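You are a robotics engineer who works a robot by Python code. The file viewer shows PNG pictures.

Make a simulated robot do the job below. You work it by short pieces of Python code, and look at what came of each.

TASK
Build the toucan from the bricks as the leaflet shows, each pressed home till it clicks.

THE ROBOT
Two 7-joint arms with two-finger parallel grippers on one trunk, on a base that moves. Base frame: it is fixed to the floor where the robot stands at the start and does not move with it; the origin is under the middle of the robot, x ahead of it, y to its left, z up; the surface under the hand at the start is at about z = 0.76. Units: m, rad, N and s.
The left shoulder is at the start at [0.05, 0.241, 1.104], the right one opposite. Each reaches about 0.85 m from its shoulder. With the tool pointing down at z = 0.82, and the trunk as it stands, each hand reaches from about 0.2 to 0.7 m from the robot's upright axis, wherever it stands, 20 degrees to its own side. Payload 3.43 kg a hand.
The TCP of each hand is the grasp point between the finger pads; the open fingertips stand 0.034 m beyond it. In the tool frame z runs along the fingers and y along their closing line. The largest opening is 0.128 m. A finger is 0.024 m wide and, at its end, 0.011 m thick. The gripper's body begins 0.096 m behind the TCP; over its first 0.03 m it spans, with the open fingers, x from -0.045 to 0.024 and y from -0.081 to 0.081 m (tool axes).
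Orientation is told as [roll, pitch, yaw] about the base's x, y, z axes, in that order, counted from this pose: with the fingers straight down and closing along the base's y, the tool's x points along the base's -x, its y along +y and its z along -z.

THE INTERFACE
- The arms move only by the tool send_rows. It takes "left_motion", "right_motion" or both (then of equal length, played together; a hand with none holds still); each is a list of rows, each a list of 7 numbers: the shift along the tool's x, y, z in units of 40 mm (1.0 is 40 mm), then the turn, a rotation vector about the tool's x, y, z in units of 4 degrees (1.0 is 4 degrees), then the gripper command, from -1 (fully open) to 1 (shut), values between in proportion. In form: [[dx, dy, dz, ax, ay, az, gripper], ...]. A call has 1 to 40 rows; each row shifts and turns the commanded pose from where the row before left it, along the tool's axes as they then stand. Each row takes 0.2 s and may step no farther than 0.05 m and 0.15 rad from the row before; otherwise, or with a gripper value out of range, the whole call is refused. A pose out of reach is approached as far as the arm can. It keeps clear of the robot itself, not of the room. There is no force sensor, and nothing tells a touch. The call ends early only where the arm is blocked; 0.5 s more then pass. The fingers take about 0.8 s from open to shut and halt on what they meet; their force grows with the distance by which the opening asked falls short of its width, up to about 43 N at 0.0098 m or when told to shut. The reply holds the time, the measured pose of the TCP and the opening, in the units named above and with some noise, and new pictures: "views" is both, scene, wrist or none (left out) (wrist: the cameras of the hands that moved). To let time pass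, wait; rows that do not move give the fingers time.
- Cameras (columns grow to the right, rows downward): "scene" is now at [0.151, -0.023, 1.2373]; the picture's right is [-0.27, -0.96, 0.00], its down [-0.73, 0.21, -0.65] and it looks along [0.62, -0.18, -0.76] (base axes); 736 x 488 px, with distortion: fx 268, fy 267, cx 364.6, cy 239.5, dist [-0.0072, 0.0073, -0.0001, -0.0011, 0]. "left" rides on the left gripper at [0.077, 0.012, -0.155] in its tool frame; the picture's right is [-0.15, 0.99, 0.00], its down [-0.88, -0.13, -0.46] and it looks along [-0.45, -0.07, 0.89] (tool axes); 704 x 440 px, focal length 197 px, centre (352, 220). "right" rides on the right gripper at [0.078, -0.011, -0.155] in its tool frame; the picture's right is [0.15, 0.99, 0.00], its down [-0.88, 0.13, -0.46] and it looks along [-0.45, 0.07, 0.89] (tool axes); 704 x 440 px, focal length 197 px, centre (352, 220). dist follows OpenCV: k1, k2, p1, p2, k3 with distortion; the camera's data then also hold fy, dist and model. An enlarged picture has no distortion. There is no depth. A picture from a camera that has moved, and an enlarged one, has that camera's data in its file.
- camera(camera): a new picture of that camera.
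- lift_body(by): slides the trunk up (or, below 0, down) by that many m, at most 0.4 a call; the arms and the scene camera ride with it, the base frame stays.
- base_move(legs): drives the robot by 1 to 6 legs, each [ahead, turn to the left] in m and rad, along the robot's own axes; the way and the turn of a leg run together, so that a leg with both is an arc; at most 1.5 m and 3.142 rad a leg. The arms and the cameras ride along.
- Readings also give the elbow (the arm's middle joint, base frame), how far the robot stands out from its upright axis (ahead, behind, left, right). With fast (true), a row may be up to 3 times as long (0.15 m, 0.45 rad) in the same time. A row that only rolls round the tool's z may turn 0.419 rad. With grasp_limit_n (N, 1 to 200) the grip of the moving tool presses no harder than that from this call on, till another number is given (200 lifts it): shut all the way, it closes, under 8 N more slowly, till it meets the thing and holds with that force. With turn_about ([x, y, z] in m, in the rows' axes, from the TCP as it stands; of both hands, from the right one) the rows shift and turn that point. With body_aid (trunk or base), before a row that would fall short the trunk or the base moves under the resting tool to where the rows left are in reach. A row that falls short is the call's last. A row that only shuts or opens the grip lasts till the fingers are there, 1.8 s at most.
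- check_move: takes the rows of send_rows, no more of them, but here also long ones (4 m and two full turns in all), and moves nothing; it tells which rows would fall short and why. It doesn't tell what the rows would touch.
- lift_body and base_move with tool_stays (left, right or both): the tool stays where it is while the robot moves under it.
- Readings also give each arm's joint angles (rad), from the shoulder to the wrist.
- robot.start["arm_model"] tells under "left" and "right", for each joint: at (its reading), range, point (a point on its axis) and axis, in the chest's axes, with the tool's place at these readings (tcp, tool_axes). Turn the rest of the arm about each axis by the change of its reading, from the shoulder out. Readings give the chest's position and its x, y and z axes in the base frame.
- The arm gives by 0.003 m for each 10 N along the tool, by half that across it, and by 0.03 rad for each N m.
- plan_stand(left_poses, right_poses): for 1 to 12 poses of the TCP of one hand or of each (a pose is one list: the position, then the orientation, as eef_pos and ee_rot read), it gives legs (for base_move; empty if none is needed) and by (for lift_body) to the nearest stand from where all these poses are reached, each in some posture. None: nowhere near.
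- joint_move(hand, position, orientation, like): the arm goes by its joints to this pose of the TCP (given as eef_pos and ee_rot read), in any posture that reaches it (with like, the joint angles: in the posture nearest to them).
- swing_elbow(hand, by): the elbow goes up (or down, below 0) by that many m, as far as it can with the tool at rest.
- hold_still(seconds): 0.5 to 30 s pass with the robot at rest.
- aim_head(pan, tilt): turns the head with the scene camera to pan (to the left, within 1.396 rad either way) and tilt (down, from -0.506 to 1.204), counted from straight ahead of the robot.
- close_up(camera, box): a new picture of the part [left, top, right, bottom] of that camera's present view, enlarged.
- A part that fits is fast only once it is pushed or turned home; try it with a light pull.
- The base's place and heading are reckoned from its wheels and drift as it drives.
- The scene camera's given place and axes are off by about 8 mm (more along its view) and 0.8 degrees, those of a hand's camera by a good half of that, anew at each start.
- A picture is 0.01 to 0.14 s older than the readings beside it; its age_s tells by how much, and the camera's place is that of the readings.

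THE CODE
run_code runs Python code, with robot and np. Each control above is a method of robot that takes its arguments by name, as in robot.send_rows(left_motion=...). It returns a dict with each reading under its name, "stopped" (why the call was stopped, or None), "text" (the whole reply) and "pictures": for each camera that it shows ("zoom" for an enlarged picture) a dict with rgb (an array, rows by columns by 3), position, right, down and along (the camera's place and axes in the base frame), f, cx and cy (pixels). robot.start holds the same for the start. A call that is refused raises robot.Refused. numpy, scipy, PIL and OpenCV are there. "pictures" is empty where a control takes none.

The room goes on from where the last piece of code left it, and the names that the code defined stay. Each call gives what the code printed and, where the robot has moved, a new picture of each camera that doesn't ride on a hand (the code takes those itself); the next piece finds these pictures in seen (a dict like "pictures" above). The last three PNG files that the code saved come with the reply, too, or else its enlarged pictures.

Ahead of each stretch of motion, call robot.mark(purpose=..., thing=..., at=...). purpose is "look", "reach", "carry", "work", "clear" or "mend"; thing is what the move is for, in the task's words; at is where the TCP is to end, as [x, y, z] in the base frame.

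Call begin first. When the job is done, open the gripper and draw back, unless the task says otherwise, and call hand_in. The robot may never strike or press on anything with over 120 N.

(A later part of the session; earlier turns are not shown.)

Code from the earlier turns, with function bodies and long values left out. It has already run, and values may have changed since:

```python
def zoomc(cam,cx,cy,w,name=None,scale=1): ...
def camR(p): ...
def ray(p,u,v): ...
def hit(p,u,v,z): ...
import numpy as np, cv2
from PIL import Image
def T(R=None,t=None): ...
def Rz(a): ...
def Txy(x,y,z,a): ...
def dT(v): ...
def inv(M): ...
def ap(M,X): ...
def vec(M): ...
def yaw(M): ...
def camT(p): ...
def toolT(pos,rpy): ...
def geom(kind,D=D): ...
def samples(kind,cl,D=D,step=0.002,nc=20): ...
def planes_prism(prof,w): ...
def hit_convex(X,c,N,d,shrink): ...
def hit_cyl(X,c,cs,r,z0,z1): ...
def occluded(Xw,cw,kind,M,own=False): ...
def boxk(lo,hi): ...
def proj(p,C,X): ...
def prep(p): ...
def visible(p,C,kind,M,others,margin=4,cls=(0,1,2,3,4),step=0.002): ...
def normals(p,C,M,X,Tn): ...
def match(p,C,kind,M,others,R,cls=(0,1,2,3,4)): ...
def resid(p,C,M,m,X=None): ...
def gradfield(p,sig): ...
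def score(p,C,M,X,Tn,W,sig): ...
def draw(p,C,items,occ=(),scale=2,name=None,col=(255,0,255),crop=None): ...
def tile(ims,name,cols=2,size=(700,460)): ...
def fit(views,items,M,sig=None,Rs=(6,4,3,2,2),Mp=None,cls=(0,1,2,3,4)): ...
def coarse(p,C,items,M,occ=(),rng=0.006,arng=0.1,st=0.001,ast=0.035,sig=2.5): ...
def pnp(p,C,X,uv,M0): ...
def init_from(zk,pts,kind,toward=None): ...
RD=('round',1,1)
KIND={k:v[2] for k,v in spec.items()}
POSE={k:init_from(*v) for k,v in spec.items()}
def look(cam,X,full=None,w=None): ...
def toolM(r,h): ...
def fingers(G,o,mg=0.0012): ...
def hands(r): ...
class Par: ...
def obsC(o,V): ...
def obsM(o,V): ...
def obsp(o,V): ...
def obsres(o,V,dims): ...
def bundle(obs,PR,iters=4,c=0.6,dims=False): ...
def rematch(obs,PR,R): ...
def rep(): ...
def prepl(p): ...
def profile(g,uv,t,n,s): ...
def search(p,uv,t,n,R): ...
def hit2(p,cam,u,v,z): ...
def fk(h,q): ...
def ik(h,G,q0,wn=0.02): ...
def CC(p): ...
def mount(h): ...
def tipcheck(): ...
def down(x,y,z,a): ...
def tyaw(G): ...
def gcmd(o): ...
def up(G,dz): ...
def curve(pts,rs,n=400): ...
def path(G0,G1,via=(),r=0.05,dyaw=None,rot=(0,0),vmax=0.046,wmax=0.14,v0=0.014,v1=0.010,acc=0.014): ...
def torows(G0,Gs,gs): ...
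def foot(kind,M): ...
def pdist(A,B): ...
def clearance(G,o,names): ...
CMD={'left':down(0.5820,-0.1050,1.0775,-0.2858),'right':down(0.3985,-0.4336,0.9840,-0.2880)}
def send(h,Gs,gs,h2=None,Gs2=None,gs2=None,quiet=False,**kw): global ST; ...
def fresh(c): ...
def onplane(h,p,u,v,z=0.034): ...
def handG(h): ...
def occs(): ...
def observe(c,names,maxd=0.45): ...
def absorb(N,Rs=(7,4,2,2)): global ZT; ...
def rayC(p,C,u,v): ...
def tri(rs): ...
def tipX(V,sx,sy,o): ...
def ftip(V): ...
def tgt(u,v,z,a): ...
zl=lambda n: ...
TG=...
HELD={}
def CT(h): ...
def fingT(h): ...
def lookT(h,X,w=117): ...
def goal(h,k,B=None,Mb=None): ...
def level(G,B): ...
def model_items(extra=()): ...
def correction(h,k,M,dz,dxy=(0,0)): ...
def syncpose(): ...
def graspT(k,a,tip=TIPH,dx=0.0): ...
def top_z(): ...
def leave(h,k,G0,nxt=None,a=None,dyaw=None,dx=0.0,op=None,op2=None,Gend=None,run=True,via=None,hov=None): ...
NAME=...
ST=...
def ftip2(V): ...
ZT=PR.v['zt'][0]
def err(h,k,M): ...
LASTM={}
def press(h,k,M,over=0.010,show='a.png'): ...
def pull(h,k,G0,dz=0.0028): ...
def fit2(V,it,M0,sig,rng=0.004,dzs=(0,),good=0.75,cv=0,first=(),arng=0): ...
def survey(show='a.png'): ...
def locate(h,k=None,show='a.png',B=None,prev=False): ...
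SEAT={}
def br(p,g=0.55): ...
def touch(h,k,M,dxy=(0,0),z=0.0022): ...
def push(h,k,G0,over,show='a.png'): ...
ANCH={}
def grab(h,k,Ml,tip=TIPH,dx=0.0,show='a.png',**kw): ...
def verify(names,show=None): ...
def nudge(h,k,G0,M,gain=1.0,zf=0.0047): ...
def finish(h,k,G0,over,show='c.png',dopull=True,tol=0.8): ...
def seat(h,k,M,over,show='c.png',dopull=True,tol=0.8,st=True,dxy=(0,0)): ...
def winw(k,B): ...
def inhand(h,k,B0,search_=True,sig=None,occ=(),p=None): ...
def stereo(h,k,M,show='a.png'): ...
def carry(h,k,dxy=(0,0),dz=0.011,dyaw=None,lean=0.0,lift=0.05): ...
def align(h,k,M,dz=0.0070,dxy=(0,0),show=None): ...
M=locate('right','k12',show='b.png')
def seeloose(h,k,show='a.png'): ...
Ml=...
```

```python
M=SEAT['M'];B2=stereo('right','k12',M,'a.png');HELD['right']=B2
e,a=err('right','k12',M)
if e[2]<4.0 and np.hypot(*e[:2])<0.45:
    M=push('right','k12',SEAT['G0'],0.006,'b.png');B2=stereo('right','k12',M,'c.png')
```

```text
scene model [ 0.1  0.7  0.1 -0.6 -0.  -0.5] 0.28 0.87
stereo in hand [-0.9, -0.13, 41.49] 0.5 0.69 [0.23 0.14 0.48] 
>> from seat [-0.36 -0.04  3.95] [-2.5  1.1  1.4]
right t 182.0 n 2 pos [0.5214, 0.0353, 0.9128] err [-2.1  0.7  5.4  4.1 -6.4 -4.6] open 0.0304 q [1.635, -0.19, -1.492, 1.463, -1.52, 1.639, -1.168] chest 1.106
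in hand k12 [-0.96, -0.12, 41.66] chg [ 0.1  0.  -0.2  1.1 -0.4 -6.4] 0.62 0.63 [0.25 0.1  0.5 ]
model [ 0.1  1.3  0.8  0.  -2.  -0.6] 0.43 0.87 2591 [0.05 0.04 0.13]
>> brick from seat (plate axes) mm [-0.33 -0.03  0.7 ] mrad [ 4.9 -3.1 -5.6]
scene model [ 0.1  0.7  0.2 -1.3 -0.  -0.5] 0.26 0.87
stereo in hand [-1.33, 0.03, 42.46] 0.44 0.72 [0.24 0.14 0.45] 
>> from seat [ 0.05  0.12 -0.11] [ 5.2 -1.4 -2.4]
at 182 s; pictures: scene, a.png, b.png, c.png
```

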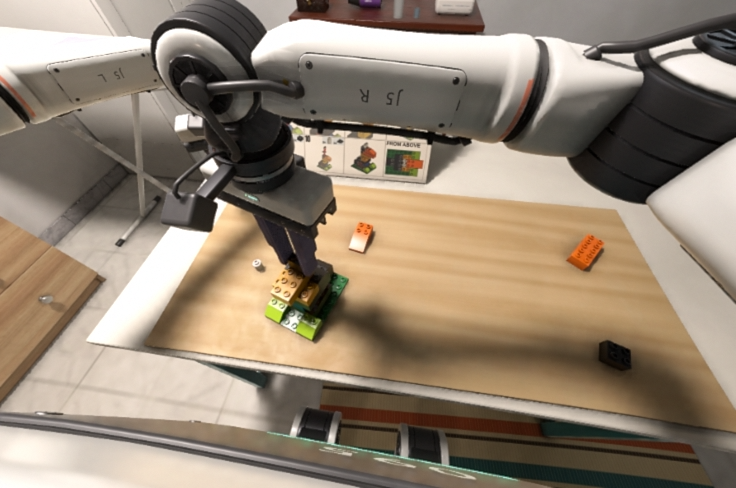

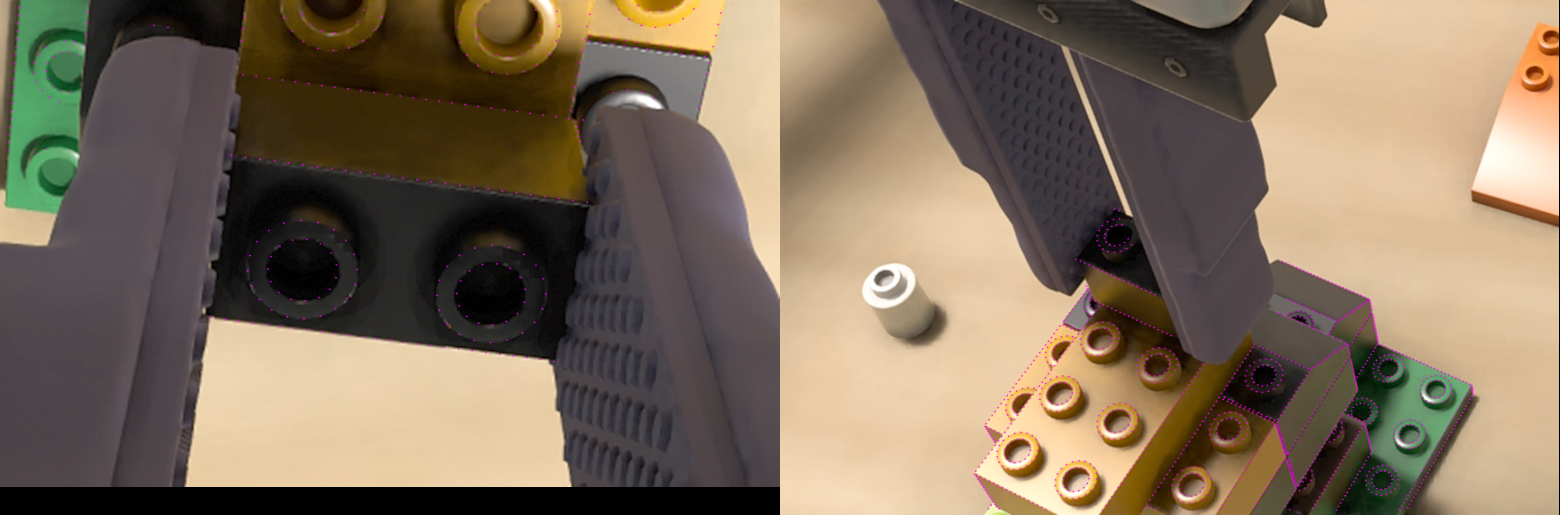

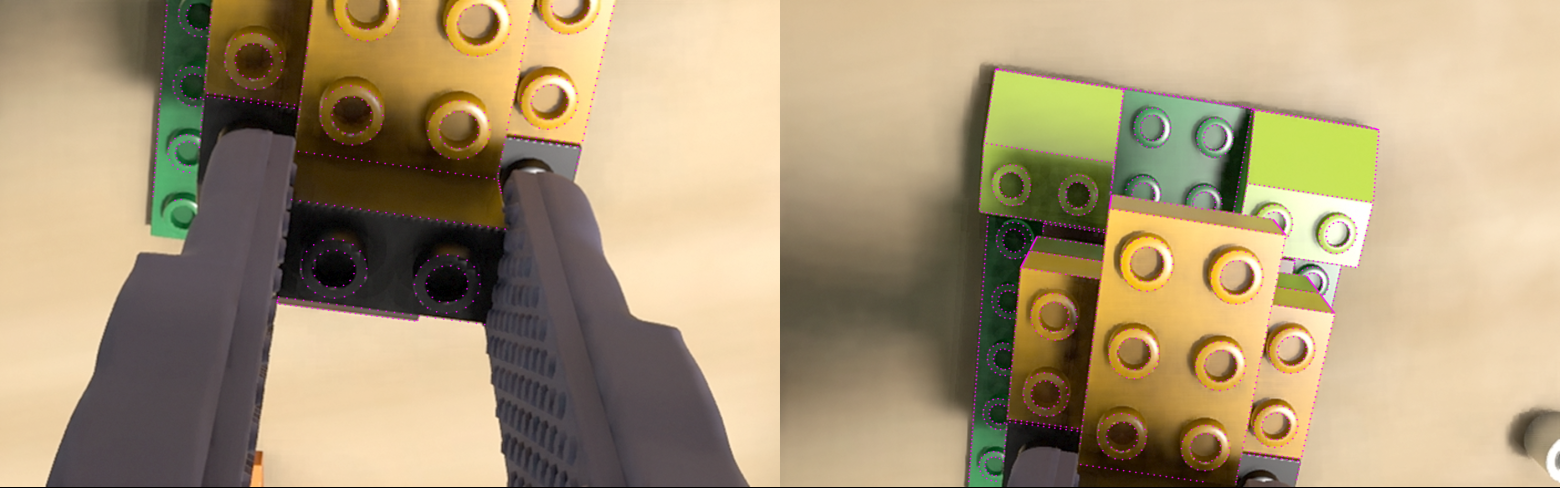

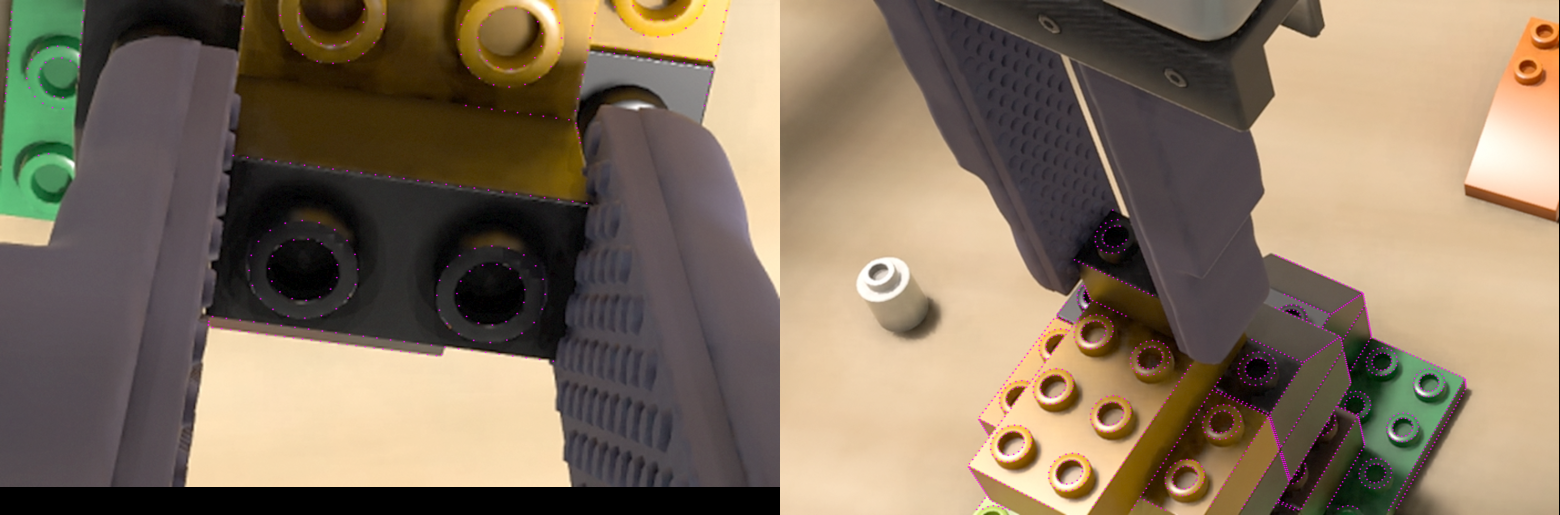

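```python
def pull(h,k,G0,dz=0.0024):
    z0=ST[h+'_eef_pos'][2];e0,_=err(h,k,LASTM[h])
    robot.mark(purpose='work',thing=NAME[k],at=[float(x) for x in up(G0,dz)[:3,3]])
    send(h,[up(G0,-0.002),up(G0,dz)],1.0,quiet=True,nocheck=True);fresh(h)
    M=locate(h,k,show=None,prev=True);e,a=err(h,k,M);print('hand rose',round((ST[h+'_eef_pos'][2]-z0)*1000,1),'gap grew',round(e[2]-e0[2],2))
    return abs(e[2]-e0[2])<0.6
if pull('right','k12',SEAT['G0']):
    r=leave('right','k12',SEAT['G0'],'or25',-55.9,dx=0.016)
    verify(['k12'],'a.png')
    Ml,info=seeloose('right','or25','b.png')
```

```text
in hand k12 [-0.95, -0.11, 41.65] chg [-0.   0.   0.   0.  -0.   0.2] 0.56 0.67 [0.24 0.09 0.49]
model [ 0.8  0.2  1.8 -5.5  0.7 -1.5] 0.42 0.87 2592 [0.05 0.04 0.13]
>> brick from seat (plate axes) mm [-0.36 -0.03  0.81] mrad [ 3.5 -0.9 -5.1]
hand rose 2.9 gap grew 0.12
right t 187.9 n 16 pos [0.5419, -0.5271, 0.8387] err [-2.8  0.1  0.1  1.9  6.1  3.7] open 0.0483 q [1.438, 0.983, -1.473, 1.365, -1.639, 1.548, -2.075] chest 1.1071
model moved [ 0.1  0.6 -0.  -0.7  0.   0.2] 0.23 0.89
model at [0.5169 0.0381 0.7706] -33.75
heights {'k12': (np.float64(0.09), 0.9)}
loose or25 in tool [14.9  2.4 68.1] chg [-0.5  0.5 -0.4 -0.1  0.2  1.2] 0.26 0.96
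at 188 s; pictures: scene, a.png, b.png
```

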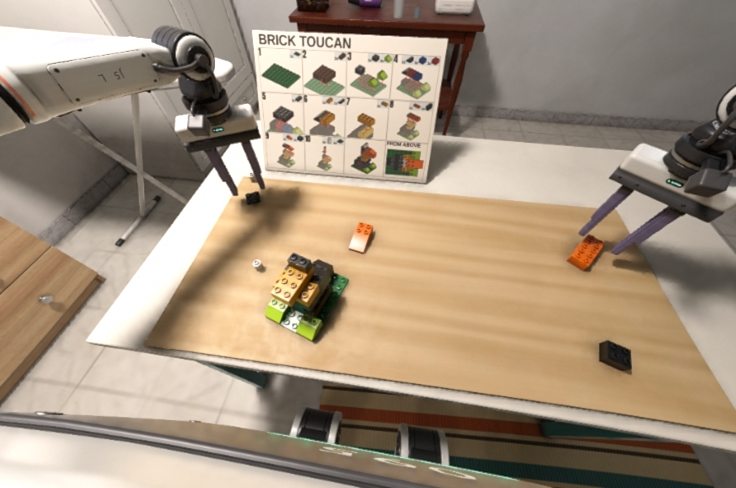

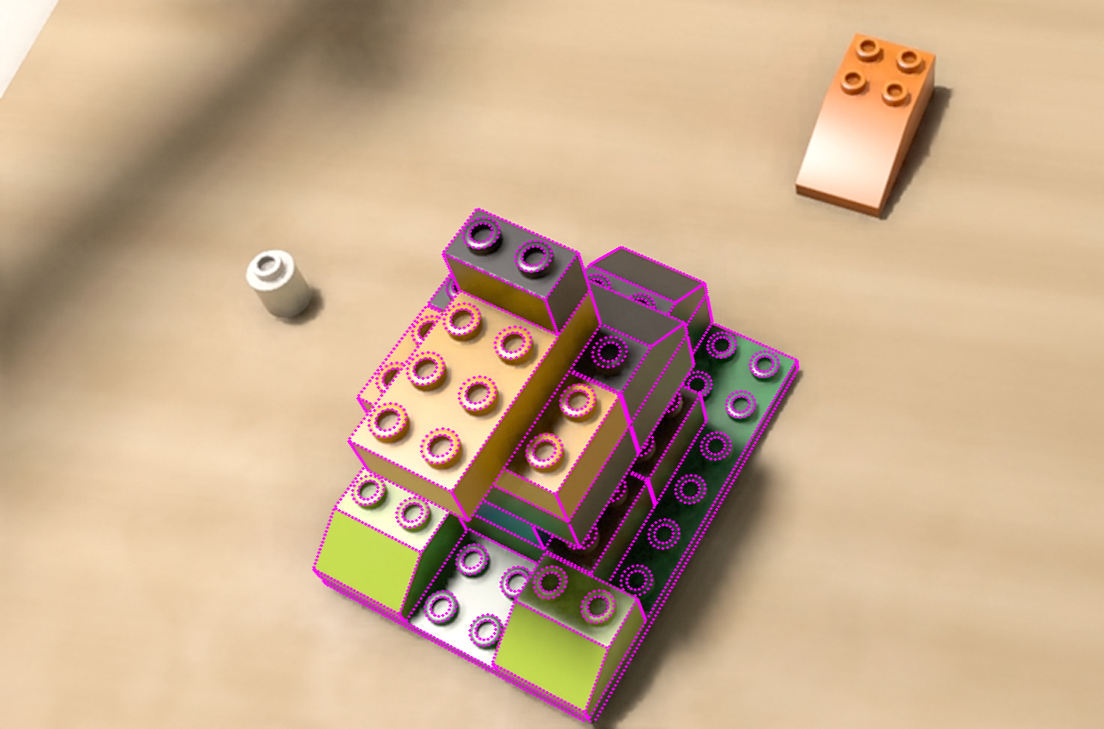

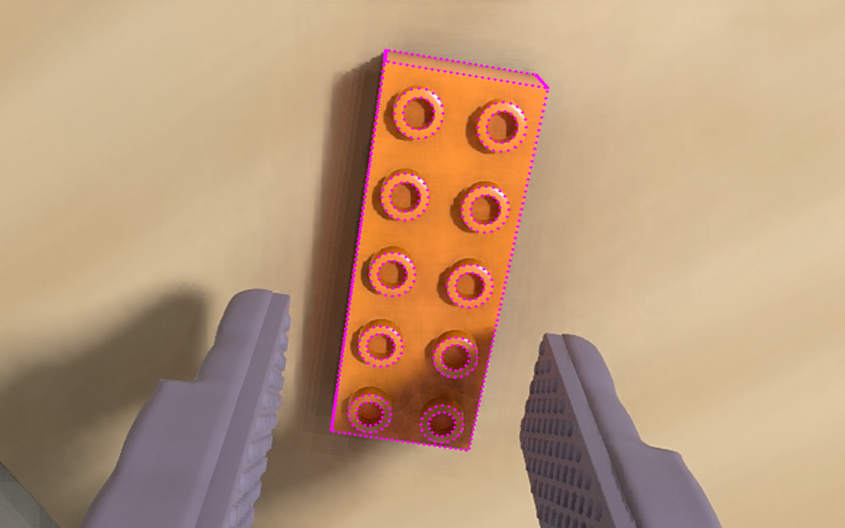

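```python
def entered(e): return abs(e[1])<0.3 and ((e[2]<4.1 and abs(e[0])<0.45) or (e[2]<4.4 and abs(e[0]+0.43*(e[2]-3.55))<0.22))
def seat(h,k,M,over,show='c.png',dopull=True,tol=0.8,st=True,dxy=(0,0)):
    if LASTM['inl']<0.62: print('poor fit');return False
    M=align(h,k,M);SEAT['M']=M
    if st: HELD[h]=stereo(h,k,M,None)
    e,a=err(h,k,M)
    if LASTM['inl']<0.62 or np.hypot(*e[:2])>1.8: print('poor fit or far off');return False
    G0,M=touch(h,k,M,dxy);SEAT['G0']=G0;SEAT['M']=M;e,a=err(h,k,M)
    if LASTM['inl']>0.62 and not entered(e) and e[2]>4.1 and 0.45<np.hypot(*e[:2])<1.5:
        print('on the stud tops: nudge');G0,M=nudge(h,k,G0,M);SEAT['G0']=G0;SEAT['M']=M;e,a=err(h,k,M)
    if LASTM['inl']<0.62 or not entered(e): print('NOT ENTERED?');return False
    return finish(h,k,G0,over,show,dopull,tol)
grab('right','or25',Ml,show=None,dx=0.017)
carry('right','or25',dxy=(-0.004,0))
M=locate('right','or25',show='b.png')
if seat('right','or25',M,0.009):
    r=leave('right','or25',SEAT['G0'],'k22B',-36.4)
    verify(['or25','k12','yelA'],'a.png')
    Ml,info=seeloose('right','k22B','b.png')
```

```text
right t 189.7 n 3 pos [0.5466, -0.5283, 0.8128] err [-1.3 -0.7  0.8  0.2  5.   4.7] open 0.0304 q [1.395, 0.96, -1.484, 1.33, -1.655, 1.496, -2.086] chest 1.1071
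in hand or25 [18.27, -0.15, 43.02] chg [-1.3 -0.1 -1.5  0.7 -0.2  3.5] 0.35 0.91 [0.07 0.06 0.14]
right t 193.6 n 17 pos [0.4936, 0.0525, 0.9264] err [-2.   0.  -0.6  2.8 -3.1 -5.5] open 0.0304 q [1.672, -0.229, -1.477, 1.515, -1.48, 1.646, -1.079] chest 1.1071
in hand or25 [18.2, -0.14, 43.09] chg [ 0.1  0.  -0.1  0.1 -0.7 -0.2] 0.46 0.81 [0.07 0.06 0.14]
model [ 0.3  0.  -1.  -1.2  0.6  1.3] 0.33 0.91 1552 [0.06 0.06 0.19]
>> brick from seat (plate axes) mm [-4.56 -0.37 11.75] mrad [ 3.  -2.8 -6.4]
right t 194.2 n 1 pos [0.4997, 0.0517, 0.9213] err [ 0.   1.3 -1.   2.8  0.6 -1.9] open 0.0304 q [1.663, -0.227, -1.487, 1.504, -1.487, 1.639, -1.101] chest 1.1071
in hand or25 [18.19, -0.12, 43.11] chg [ 0.   0.  -0.   0.1 -0.1 -0.7] 0.46 0.81 [0.07 0.06 0.14]
model [ 1.5  0.6 -0.2  0.  -0.2 -0.3] 0.37 0.88 1685 [0.06 0.05 0.17]
>> brick from seat (plate axes) mm [-0.22  0.66  6.47] mrad [ 2.2 -1.6  2. ]
scene model [-0.  -0.1 -0.  -1.4 -0.3  0.3] 0.3 0.85
stereo in hand [18.09, -0.08, 43.35] 0.42 0.85 [0.07 0.09 0.12] 
>> from seat [-0.12  0.69  6.23] [ 3.4 -1.8  2.2]
right t 195.0 n 3 pos [0.4988, 0.0491, 0.9183] err [-0.6 -0.6 -0.1  1.7 -1.1 -1.7] open 0.0304 q [1.658, -0.222, -1.492, 1.508, -1.492, 1.634, -1.101] chest 1.1071
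in hand or25 [18.2, -0.13, 43.08] chg [-0.1 -0.   0.3 -1.3  0.4  0.1] 0.46 0.81 [0.07 0.06 0.14]
model [ 1.4 -0.7  0.2  1.6 -1.4  1.3] 0.35 0.88 1627 [0.06 0.05 0.17]
>> brick from seat (plate axes) mm [-0.07 -0.04  3.87] mrad [ 2.9 -2.4  0.3]
right t 195.9 n 3 pos [0.4996, 0.0484, 0.9146] err [ 0.2 -1.3  7.4  3.3 -5.8 -2.7] open 0.0304 q [1.651, -0.222, -1.499, 1.508, -1.499, 1.627, -1.101] chest 1.1066
in hand or25 [18.19, -0.13, 43.17] chg [ 0.  -0.  -0.1 -0.2  0.8 -0.3] 0.47 0.81 [0.07 0.06 0.14]
model [ 1.1 -0.  -0.5 -0.7 -1.5  2.5] 0.38 0.89 1630 [0.06 0.06 0.17]
>> brick from seat (plate axes) mm [-0.17  0.02  0.15] mrad [ 5.8 -1.1 -1.2]
in hand or25 [18.19, -0.12, 43.11] chg [ 0.   0.   0.1  0.  -0.8 -0.4] 0.46 0.81 [0.07 0.06 0.14]
model [-0.6 -1.6  3.3 -2.9 -0.6  1.6] 0.34 0.88 1621 [0.06 0.05 0.17]
>> brick from seat (plate axes) mm [-0.14 -0.02  0.19] mrad [ 6.1 -1.  -0.9]
hand rose 5.0 gap grew 0.03
right t 201.1 n 15 pos [0.3472, -0.4376, 0.84] err [-1.6  0.2  1.4  3.4  1.2  2.8] open 0.0485 q [1.299, 1.555, -1.412, 2.286, -1.644, 1.489, -2.065] chest 1.1059
model moved [ 1.3 -0.7  0.  -0.4 -0.3  3.2] 0.25 0.87
model at [0.5176 0.0369 0.7706] -33.56
heights {'or25': (np.float64(-0.04), 0.9), 'k12': (np.float64(0.19), 0.84), 'yelA': (np.float64(0.16), 0.96)}
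loose k22B in tool [-1.2  1.  70.5] chg [-1.5 -0.7 -0.3  0.2 -0.2  5.1] 0.39 0.85
at 201 s; pictures: scene, c.png, a.png, b.png
```

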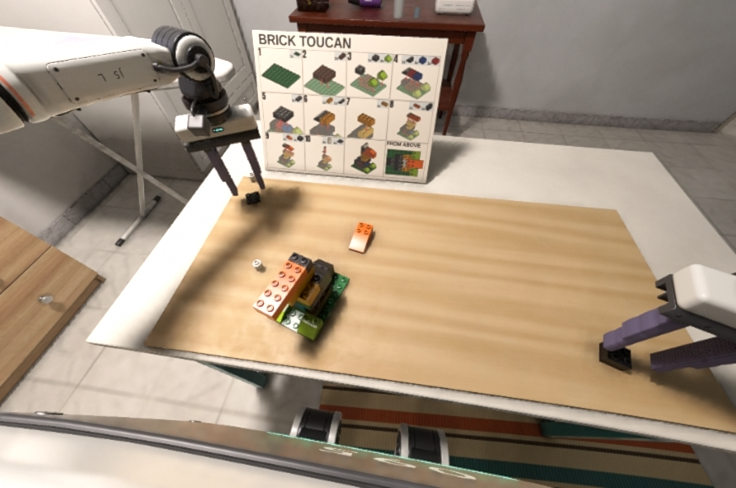

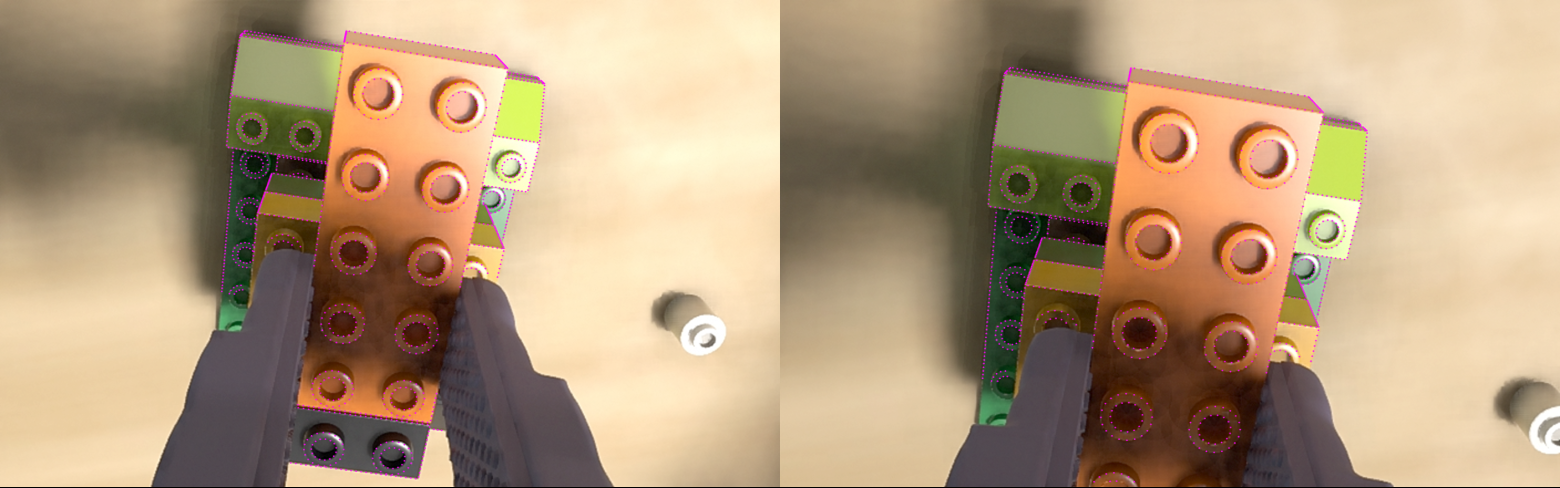

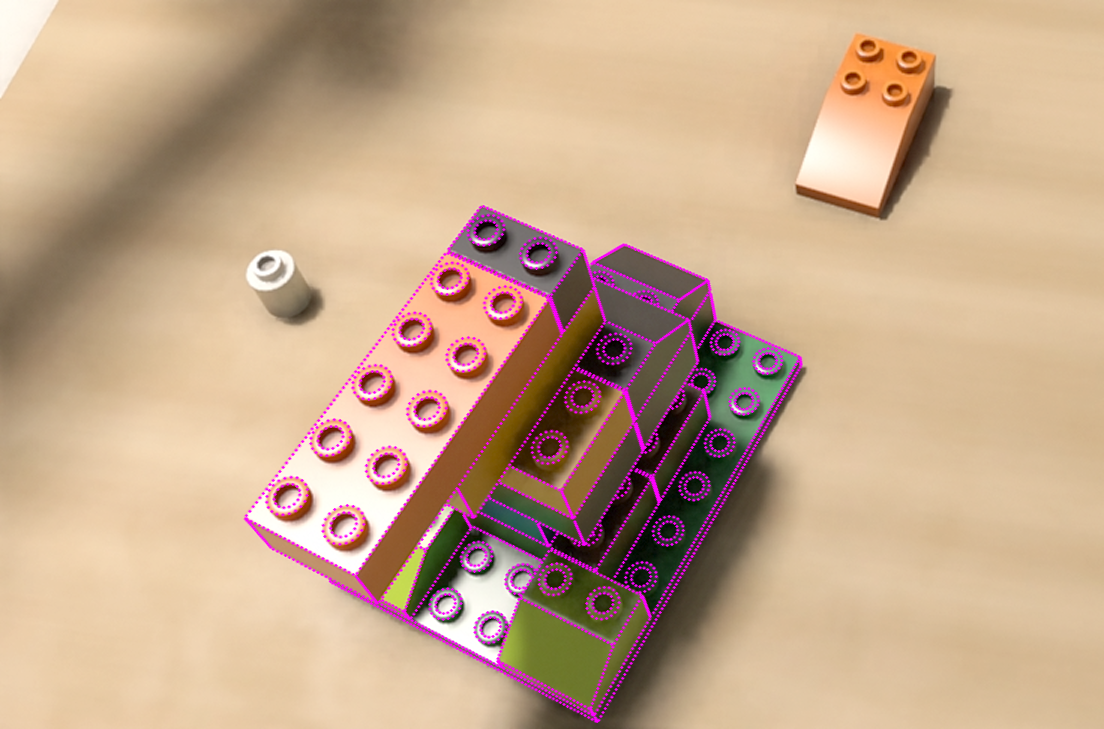

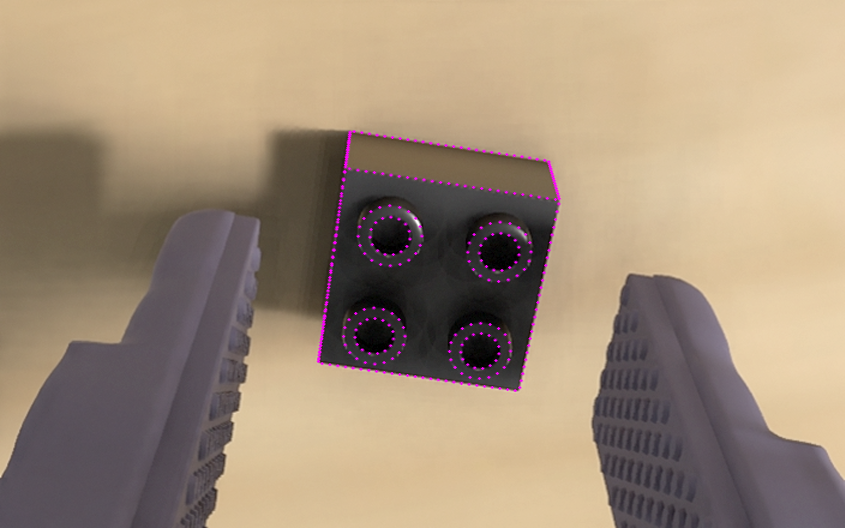

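```python
grab('right','k22B',Ml,show=None)
carry('right','k22B')
M=locate('right','k22B',show='b.png')
if seat('right','k22B',M,0.0075):
    r=leave('right','k22B',SEAT['G0'],'beak',-27.4,dx=0.016)
    verify(['k22B','or25'],'a.png')
    Ml,info=seeloose('right','beak','b.png')
```

```text
right t 203.3 n 3 pos [0.3494, -0.4375, 0.8112] err [-0.9  0.2  1.6  2.2 -0.4  1.6] open 0.0301 q [1.236, 1.532, -1.456, 2.264, -1.719, 1.41, -2.054] chest 1.1059
in hand k22B [0.74, -0.13, 41.31] chg [ 0.1 -0.7  0.2  0.9 -1.   0.7] 0.49 0.73 [0.07 0.15 0.27]
right t 206.8 n 15 pos [0.519, 0.0359, 0.9469] err [ 0.7 -0.7  2.4  5.   3.9 -1.5] open 0.0301 q [1.693, -0.199, -1.438, 1.447, -1.461, 1.689, -1.178] chest 1.1041
in hand k22B [0.83, -0.13, 41.14] chg [-0.  -0.1  0.2 -0.5  0.5 -0.5] 0.46 0.68 [0.07 0.15 0.28]
model [-0.  -0.1 -0.3  1.3  0.2 -1. ] 0.42 0.86 2429 [0.06 0.04 0.15]
>> brick from seat (plate axes) mm [ 0.4   0.33 12.85] mrad [-0.5  5.9 -3.9]
right t 207.4 n 1 pos [0.5175, 0.0353, 0.9394] err [-0.3 -1.2  0.7  3.   2.8  1.6] open 0.0301 q [1.681, -0.194, -1.447, 1.459, -1.47, 1.681, -1.18] chest 1.104
in hand k22B [0.82, -0.17, 41.15] chg [ 0.   0.  -0.   0.1 -0.1  0.8] 0.46 0.73 [0.07 0.14 0.26]
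model [ 0.9  0.9  0.6  2.2 -1.1 -3.2] 0.41 0.85 2354 [0.06 0.04 0.15]
>> brick from seat (plate axes) mm [-0.08 -1.09  6.44] mrad [-0.   5.3  5.7]
scene model [ 0.  -0.1  0.1 -0.7 -0.4 -0.2] 0.27 0.86
stereo in hand [0.64, -0.21, 41.44] 0.48 0.75 [0.1  0.11 0.2 ] 
>> from seat [ 0.1  -1.14  6.15] [-1.3  3.7  4.6]
right t 208.4 n 3 pos [0.5176, 0.0372, 0.9362] err [-0.8 -0.3  1.3  4.4  3.1 -0.8] open 0.0301 q [1.677, -0.199, -1.454, 1.456, -1.475, 1.676, -1.175] chest 1.1041
in hand k22B [0.79, -0.17, 41.21] chg [-0.  -0.1  0.2 -1.4  1.2  1.1] 0.48 0.74 [0.07 0.14 0.26]
model [-0.2  1.8  0.3  2.9 -1.8 -3.2] 0.42 0.85 2296 [0.06 0.04 0.14]
>> brick from seat (plate axes) mm [-0.21 -0.02  3.59] mrad [0.1 3.9 1.7]
right t 209.1 n 3 pos [0.5173, 0.0376, 0.9335] err [-1.1  0.1  8.3  0.6 -2.8 -2.8] open 0.0301 q [1.672, -0.199, -1.461, 1.459, -1.482, 1.669, -1.171] chest 1.1038
in hand k22B [0.84, -0.19, 41.13] chg [ 0.  -0.1  0.1 -0.6 -0.1  0.4] 0.46 0.72 [0.07 0.15 0.27]
model [-0.2 -0.6 -0.8  0.4 -0.8 -2.7] 0.43 0.85 2173 [0.06 0.05 0.15]
>> brick from seat (plate axes) mm [-0.29 -0.04  0.23] mrad [1.9 1.8 1. ]
in hand k22B [0.79, -0.17, 41.21] chg [-0.   0.1 -0.1  0.6 -0.  -0. ] 0.49 0.73 [0.07 0.14 0.26]
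model [-0.2 -0.8  2.4 -1.1 -1.7 -6.3] 0.44 0.85 2182 [0.06 0.05 0.15]
>> brick from seat (plate axes) mm [-0.25 -0.03  0.2 ] mrad [1.9 1.2 1.2]
hand rose 2.4 gap grew -0.04
right t 213.0 n 9 pos [0.6478, -0.0796, 0.8379] err [-0.4 -0.1 -0.7  1.8 -0.9 -3.3] open 0.0484 q [1.51, -0.061, -1.578, 1.093, -1.623, 1.539, -1.794] chest 1.1044
model moved [-0.   0.3 -0.1 -0.9 -0.3 -2.9] 0.25 0.88
model at [0.5178 0.0372 0.7705] -33.73
heights {'k22B': (np.float64(0.09), 0.89), 'or25': (np.float64(0.04), 0.91)}
loose beak in tool [16.5 -0.2 69.2] chg [-0.2  0.1 -1.   0.   0.   1. ] 0.32 0.88
at 213 s; pictures: scene, c.png, a.png, b.png
```

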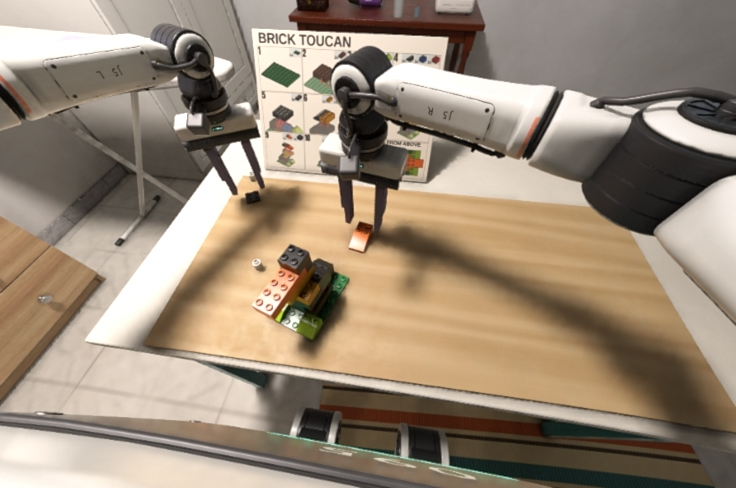

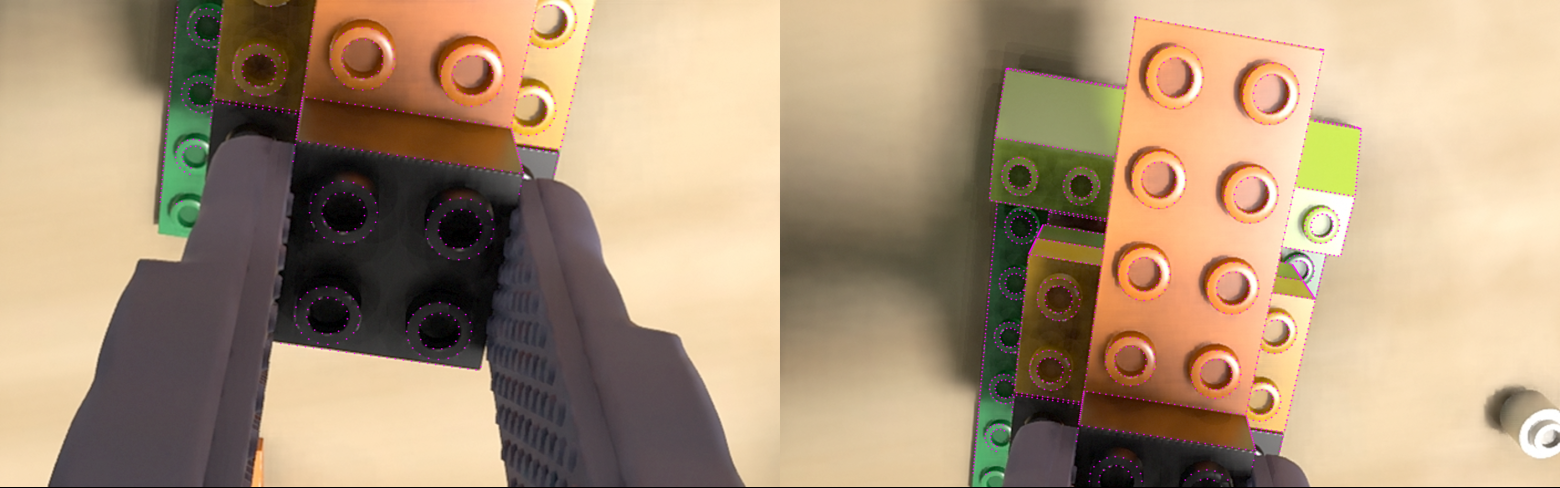

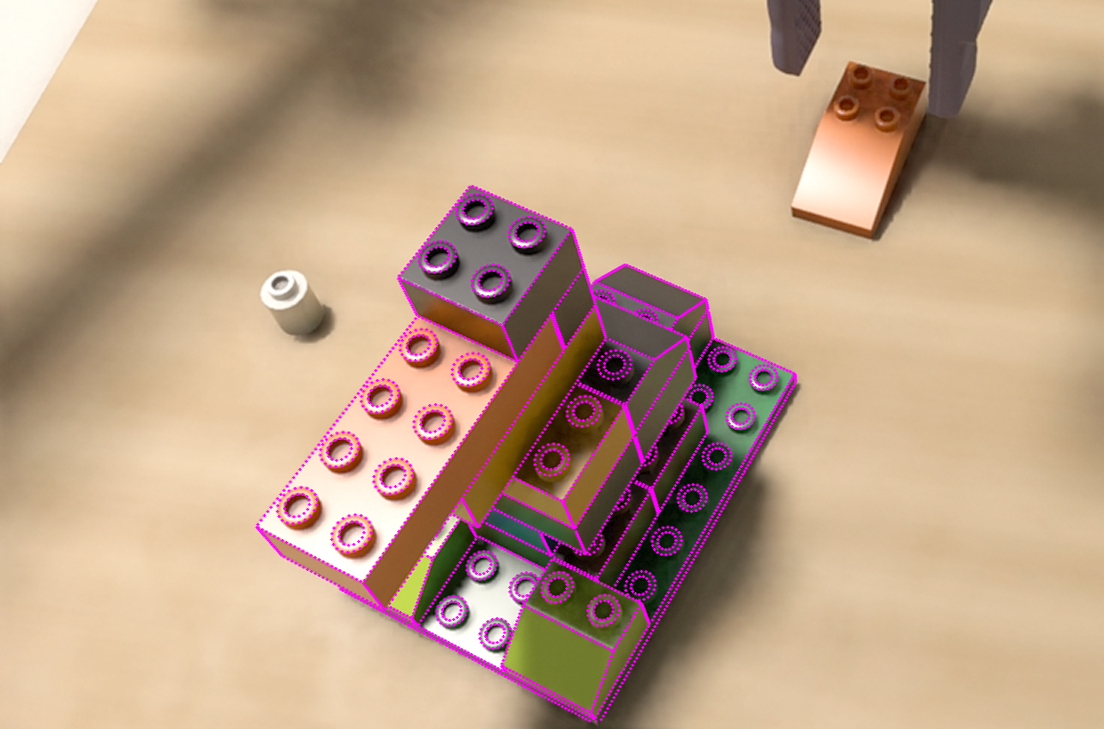

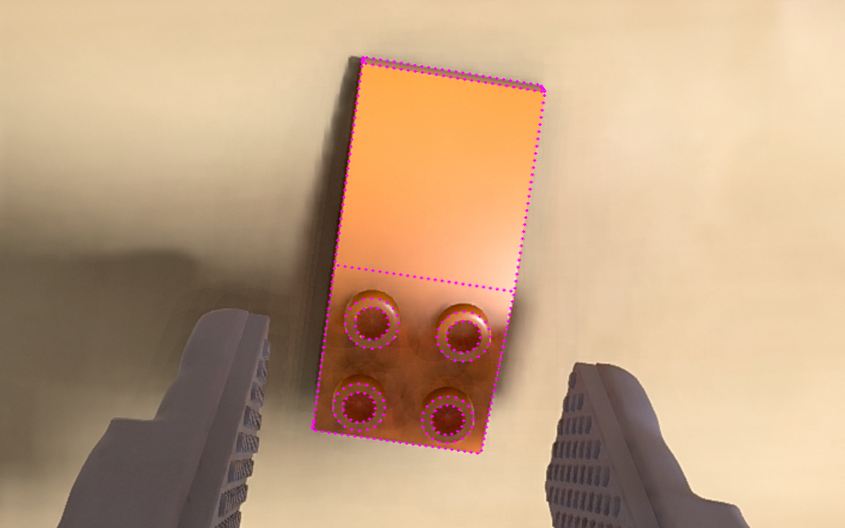

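```python
def boxpts(lo,hi,n=4):
    g=[np.linspace(a,b,n) for a,b in zip(lo,hi)];return np.array(np.meshgrid(*g)).reshape(3,-1).T
def pathclear(G0,Gs,o,held=None,skip_end=0,skip_start=0):
    "least distance (mm) of hand and load from the model along the path"
    P=[boxpts([-.012,o/2,0],[.012,o/2+.013,.034]),boxpts([-.012,-o/2-.013,0],[.012,-o/2,.034]),boxpts([-.045,-.081,-.12],[.024,.081,-.096],7),boxpts([.05,-.035,-.18],[.11,.035,-.135])]
    if held:
        kind,B=held;P.append(ap(B,boxpts([-kind[1]*.008,-kind[2]*.008,0],[kind[1]*.008,kind[2]*.008,geom(kind)[2]],5)))
    P=np.vstack(P);out=[];S=[G0]+list(Gs)
    for a,b in zip(S[:-1],S[1:]):
        m=9
        for t in(.25,.5,.75,1):
            X=ap(a@dT(vec(inv(a)@b)*t),P)
            for kk,L in model_items():
                Y=ap(inv(POSE['base']@L),X);hi=np.array([kk[1]*.008,kk[2]*.008,geom(kk)[2]+.0044]);lo=np.array([-hi[0],-hi[1],0])
                m=min(m,np.linalg.norm(np.maximum(np.maximum(lo-Y,Y-hi),0),axis=1).min())
        out.append(round(m*1000))
    return out
def carry(h,k,dxy=(0,0),dz=0.011,dyaw=None,lean=0.0,lift=0.05,far=0.12,run=True):
    "lift the brick and bring it over its seat; dxy: offset in the plate's axes, away from a neighbour"
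    Gp=level(goal(h,k),HELD[h]);Gh=up(Gp,dz);off=POSE['base'][:3,:3]@np.array([dxy[0],dxy[1],0]);Gh[:3,3]+=off
    G=CMD[h];zb=HELD[h][2,3]
    zc=max(top_z()+zb+0.022,G[2,3]+0.05,Gh[2,3]+0.018)
    d=Gh[:2,3]-G[:2,3];L=np.linalg.norm(d)
    v=[[*(G[:2,3]+lean*np.array([0.96,-0.28])),G[2,3]+lift]]
    if zc-v[0][2]>0.02: v.append([*(Gh[:2,3]-d/L*min(far,0.85*L)),zc])
    v.append([*(Gh[:2,3]+off[:2]*0.6),zc])
    Gs=path(G,Gh,via=v,r=[0.03]+[0.04]*(len(v)-2)+[0.02],rot=(0.025,0.03),dyaw=dyaw,v1=0.007)
    c=pathclear(G,Gs,ST[h+'_opening'],(KIND[k],HELD[h]));print('clear',c)
    if not run: return
    assert min(c[:-3])>=10
    robot.mark(purpose='carry',thing=NAME[k],at=[float(x) for x in Gp[:3,3]])
    send(h,Gs,1.0);fresh(h)
grab('right','beak',Ml,show=None,dx=0.0155)
carry('right','beak',dxy=(-0.0045,0),far=0.155)
M=locate('right','beak',show='b.png')
B2=stereo('right','beak',M,'c.png')
```

```text
right t 214.6 n 3 pos [0.6492, -0.0797, 0.8118] err [ 2.  -0.6  0.9  0.9  1.8  2.2] open 0.0304 q [1.466, -0.065, -1.607, 1.079, -1.648, 1.497, -1.808] chest 1.1043
in hand beak [14.96, -0.04, 41.55] chg [-0.5  0.  -0.1 -0.4 -0.3 -2.1] 0.35 0.84 [0.08 0.06 0.16]
clear [56, 56, 53, 65, 40, 21, 22, 21, 5, 4]
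right t 217.1 n 10 pos [0.4867, 0.0597, 0.945] err [ 0.1  1.6  0.2 -0.3 -2.2  1.6] open 0.0304 q [1.766, -0.244, -1.48, 1.506, -1.386, 1.625, -1.079] chest 1.1026
in hand beak [14.93, -0.0, 41.51] chg [-0.  -0.   0.  -0.2  0.7 -0.4] 0.43 0.76 [0.08 0.06 0.18]
model [ 0.4 -0.5 -1.  -0.7 -2.  -0.4] 0.34 0.92 1549 [0.06 0.06 0.21]
>> brick from seat (plate axes) mm [-5.4   0.34 12.35] mrad [ 0.5 -1.8  1.1]
scene model [-0.  -0.   0.  -1.4 -0.8  0.4] 0.29 0.86
stereo in hand [14.86, 0.0, 41.69] 0.36 0.8 [0.07 0.09 0.14] 
>> from seat [-5.33  0.35 12.18] [-0.4 -2.4  0.2]
at 217 s; pictures: scene, b.png, c.png
```

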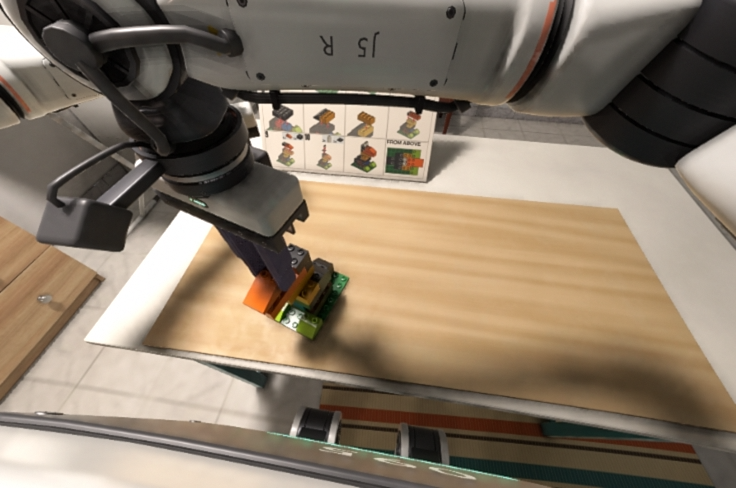

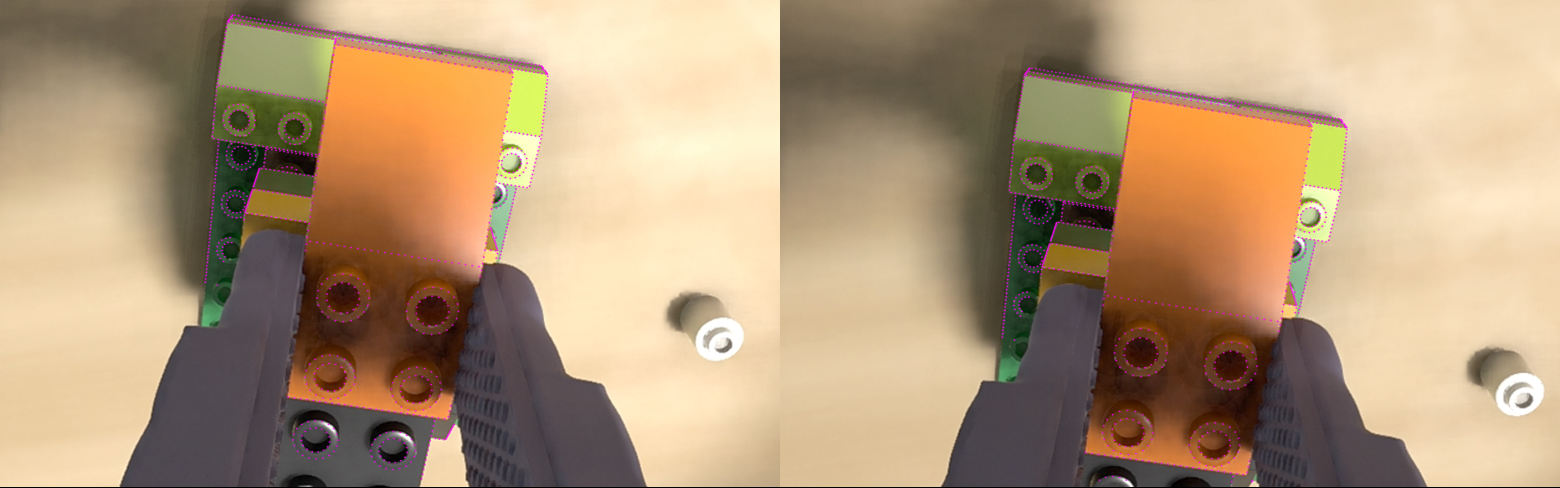

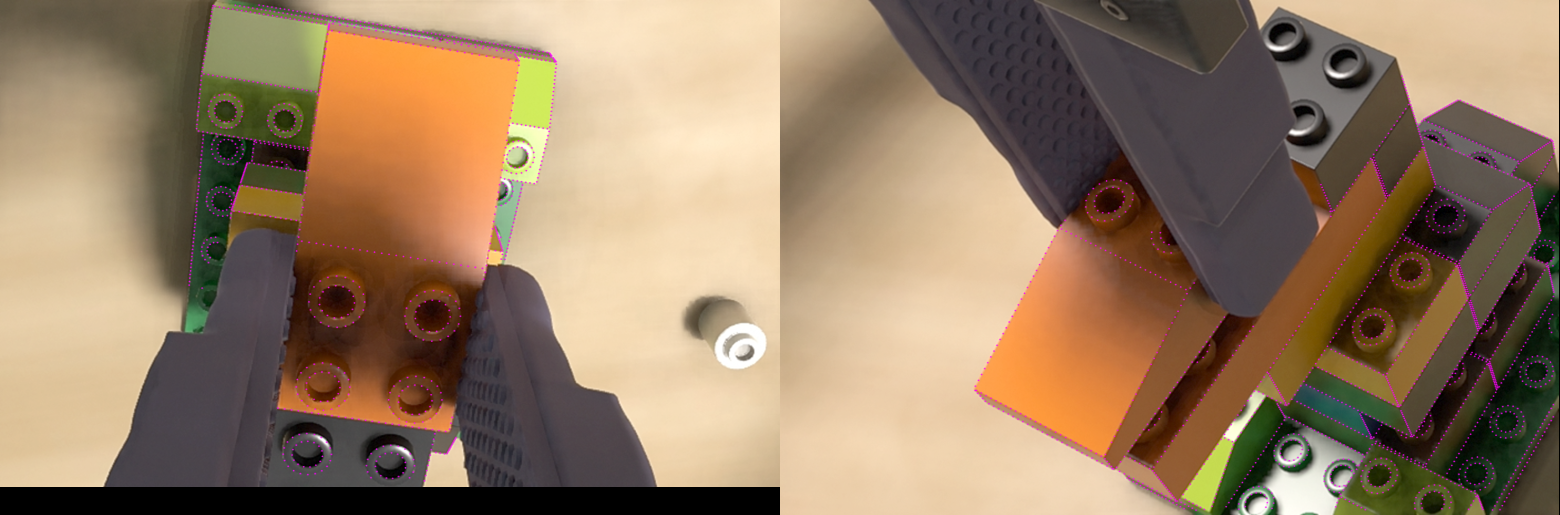

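```python
ok=seat('right','beak',M,0.0105,dopull=False,show='b.png');print(ok)
if ok:
    SEAT['free']=True;M=locate('right','beak',show=None,prev=True);SEAT['free']=False
    B2=stereo('right','beak',M,'c.png')
    p=look('scene',ap(POSE['base']@TG['beak'],np.array([0.01,0,0])),w=100);Image.fromarray(br(p,.7)).resize((1472,972),Image.LANCZOS).save('a.png')
```

```text
right t 217.6 n 1 pos [0.4905, 0.0555, 0.9395] err [-0.4  0.7  0.1 -1.1 -1.7  2.7] open 0.0304 q [1.754, -0.236, -1.492, 1.503, -1.395, 1.62, -1.094] chest 1.1026
in hand beak [15.0, -0.03, 41.37] chg [ 0.1  0.   0.1  0.1 -0.2  0.4] 0.44 0.81 [0.08 0.06 0.18]
model [-0.2 -0.7  0.9 -1.6 -1.5  1.6] 0.34 0.91 1660 [0.06 0.05 0.14]
>> brick from seat (plate axes) mm [ 0.34 -0.17  6.77] mrad [-1.6 -0.  -0.9]
scene model [ 0.4 -0.1  0.1 -1.5 -0.8  2.3] 0.28 0.87
stereo in hand [14.9, -0.02, 41.62] 0.43 0.86 [0.07 0.09 0.14] 
>> from seat [ 0.44 -0.16  6.52] [-2.5 -0.5 -1.2]
right t 218.5 n 3 pos [0.4907, 0.0545, 0.9371] err [ 0.1 -0.7  1.8 -3.3 -1.4  5.5] open 0.0304 q [1.749, -0.234, -1.497, 1.51, -1.4, 1.613, -1.091] chest 1.1026
in hand beak [15.0, -0.04, 41.39] chg [ 0.1  0.   0.2 -0.8 -0.6  0.7] 0.43 0.82 [0.08 0.06 0.17]
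model [ 0.9 -0.5 -1.2  0.5 -1.4  3.9] 0.3 0.92 1635 [0.05 0.05 0.14]
>> brick from seat (plate axes) mm [-0.05 -0.    3.74] mrad [ 0.2 -1.2 -0.6]
right t 219.3 n 3 pos [0.4908, 0.0564, 0.9325] err [ 0.2  1.2  9.9 -0.3  5.   1.5] open 0.0304 q [1.74, -0.237, -1.504, 1.501, -1.403, 1.609, -1.096] chest 1.1019
in hand beak [14.91, -0.01, 41.55] chg [-0.1 -0.  -0.2 -0.1  0.2 -0.4] 0.43 0.77 [0.09 0.06 0.18]
model [ 0.5  0.6 -0.6 -4.1 -5.3  2.2] 0.47 0.84 1584 [0.06 0.05 0.17]
>> brick from seat (plate axes) mm [-0.1   0.19  0.4 ] mrad [ 2.1  9.3 -0.8]
True
in hand beak [14.9, 0.1, 41.55] chg [-0.  -0.1  0.  -6.7  1.8  1.9] 0.41 0.8 [0.08 0.15 0.17]
model [ 0.5  0.6 -0.5 -5.1 -6.5  2.1] 0.45 0.89 1551 [0.06 0.05 0.16]
>> brick from seat (plate axes) mm [0.01 0.22 0.35] mrad [9.8 8.6 1.1]
scene model [ 0.3 -0.4  0.1 -3.9 -4.4  2.5] 0.36 0.86
stereo in hand [14.96, 0.08, 41.46] 0.48 0.81 [0.08 0.1  0.16] 
>> from seat [-0.05  0.2   0.44] [7.8 7.6 0.5]
at 219 s; pictures: scene, b.png, c.png, a.png
```

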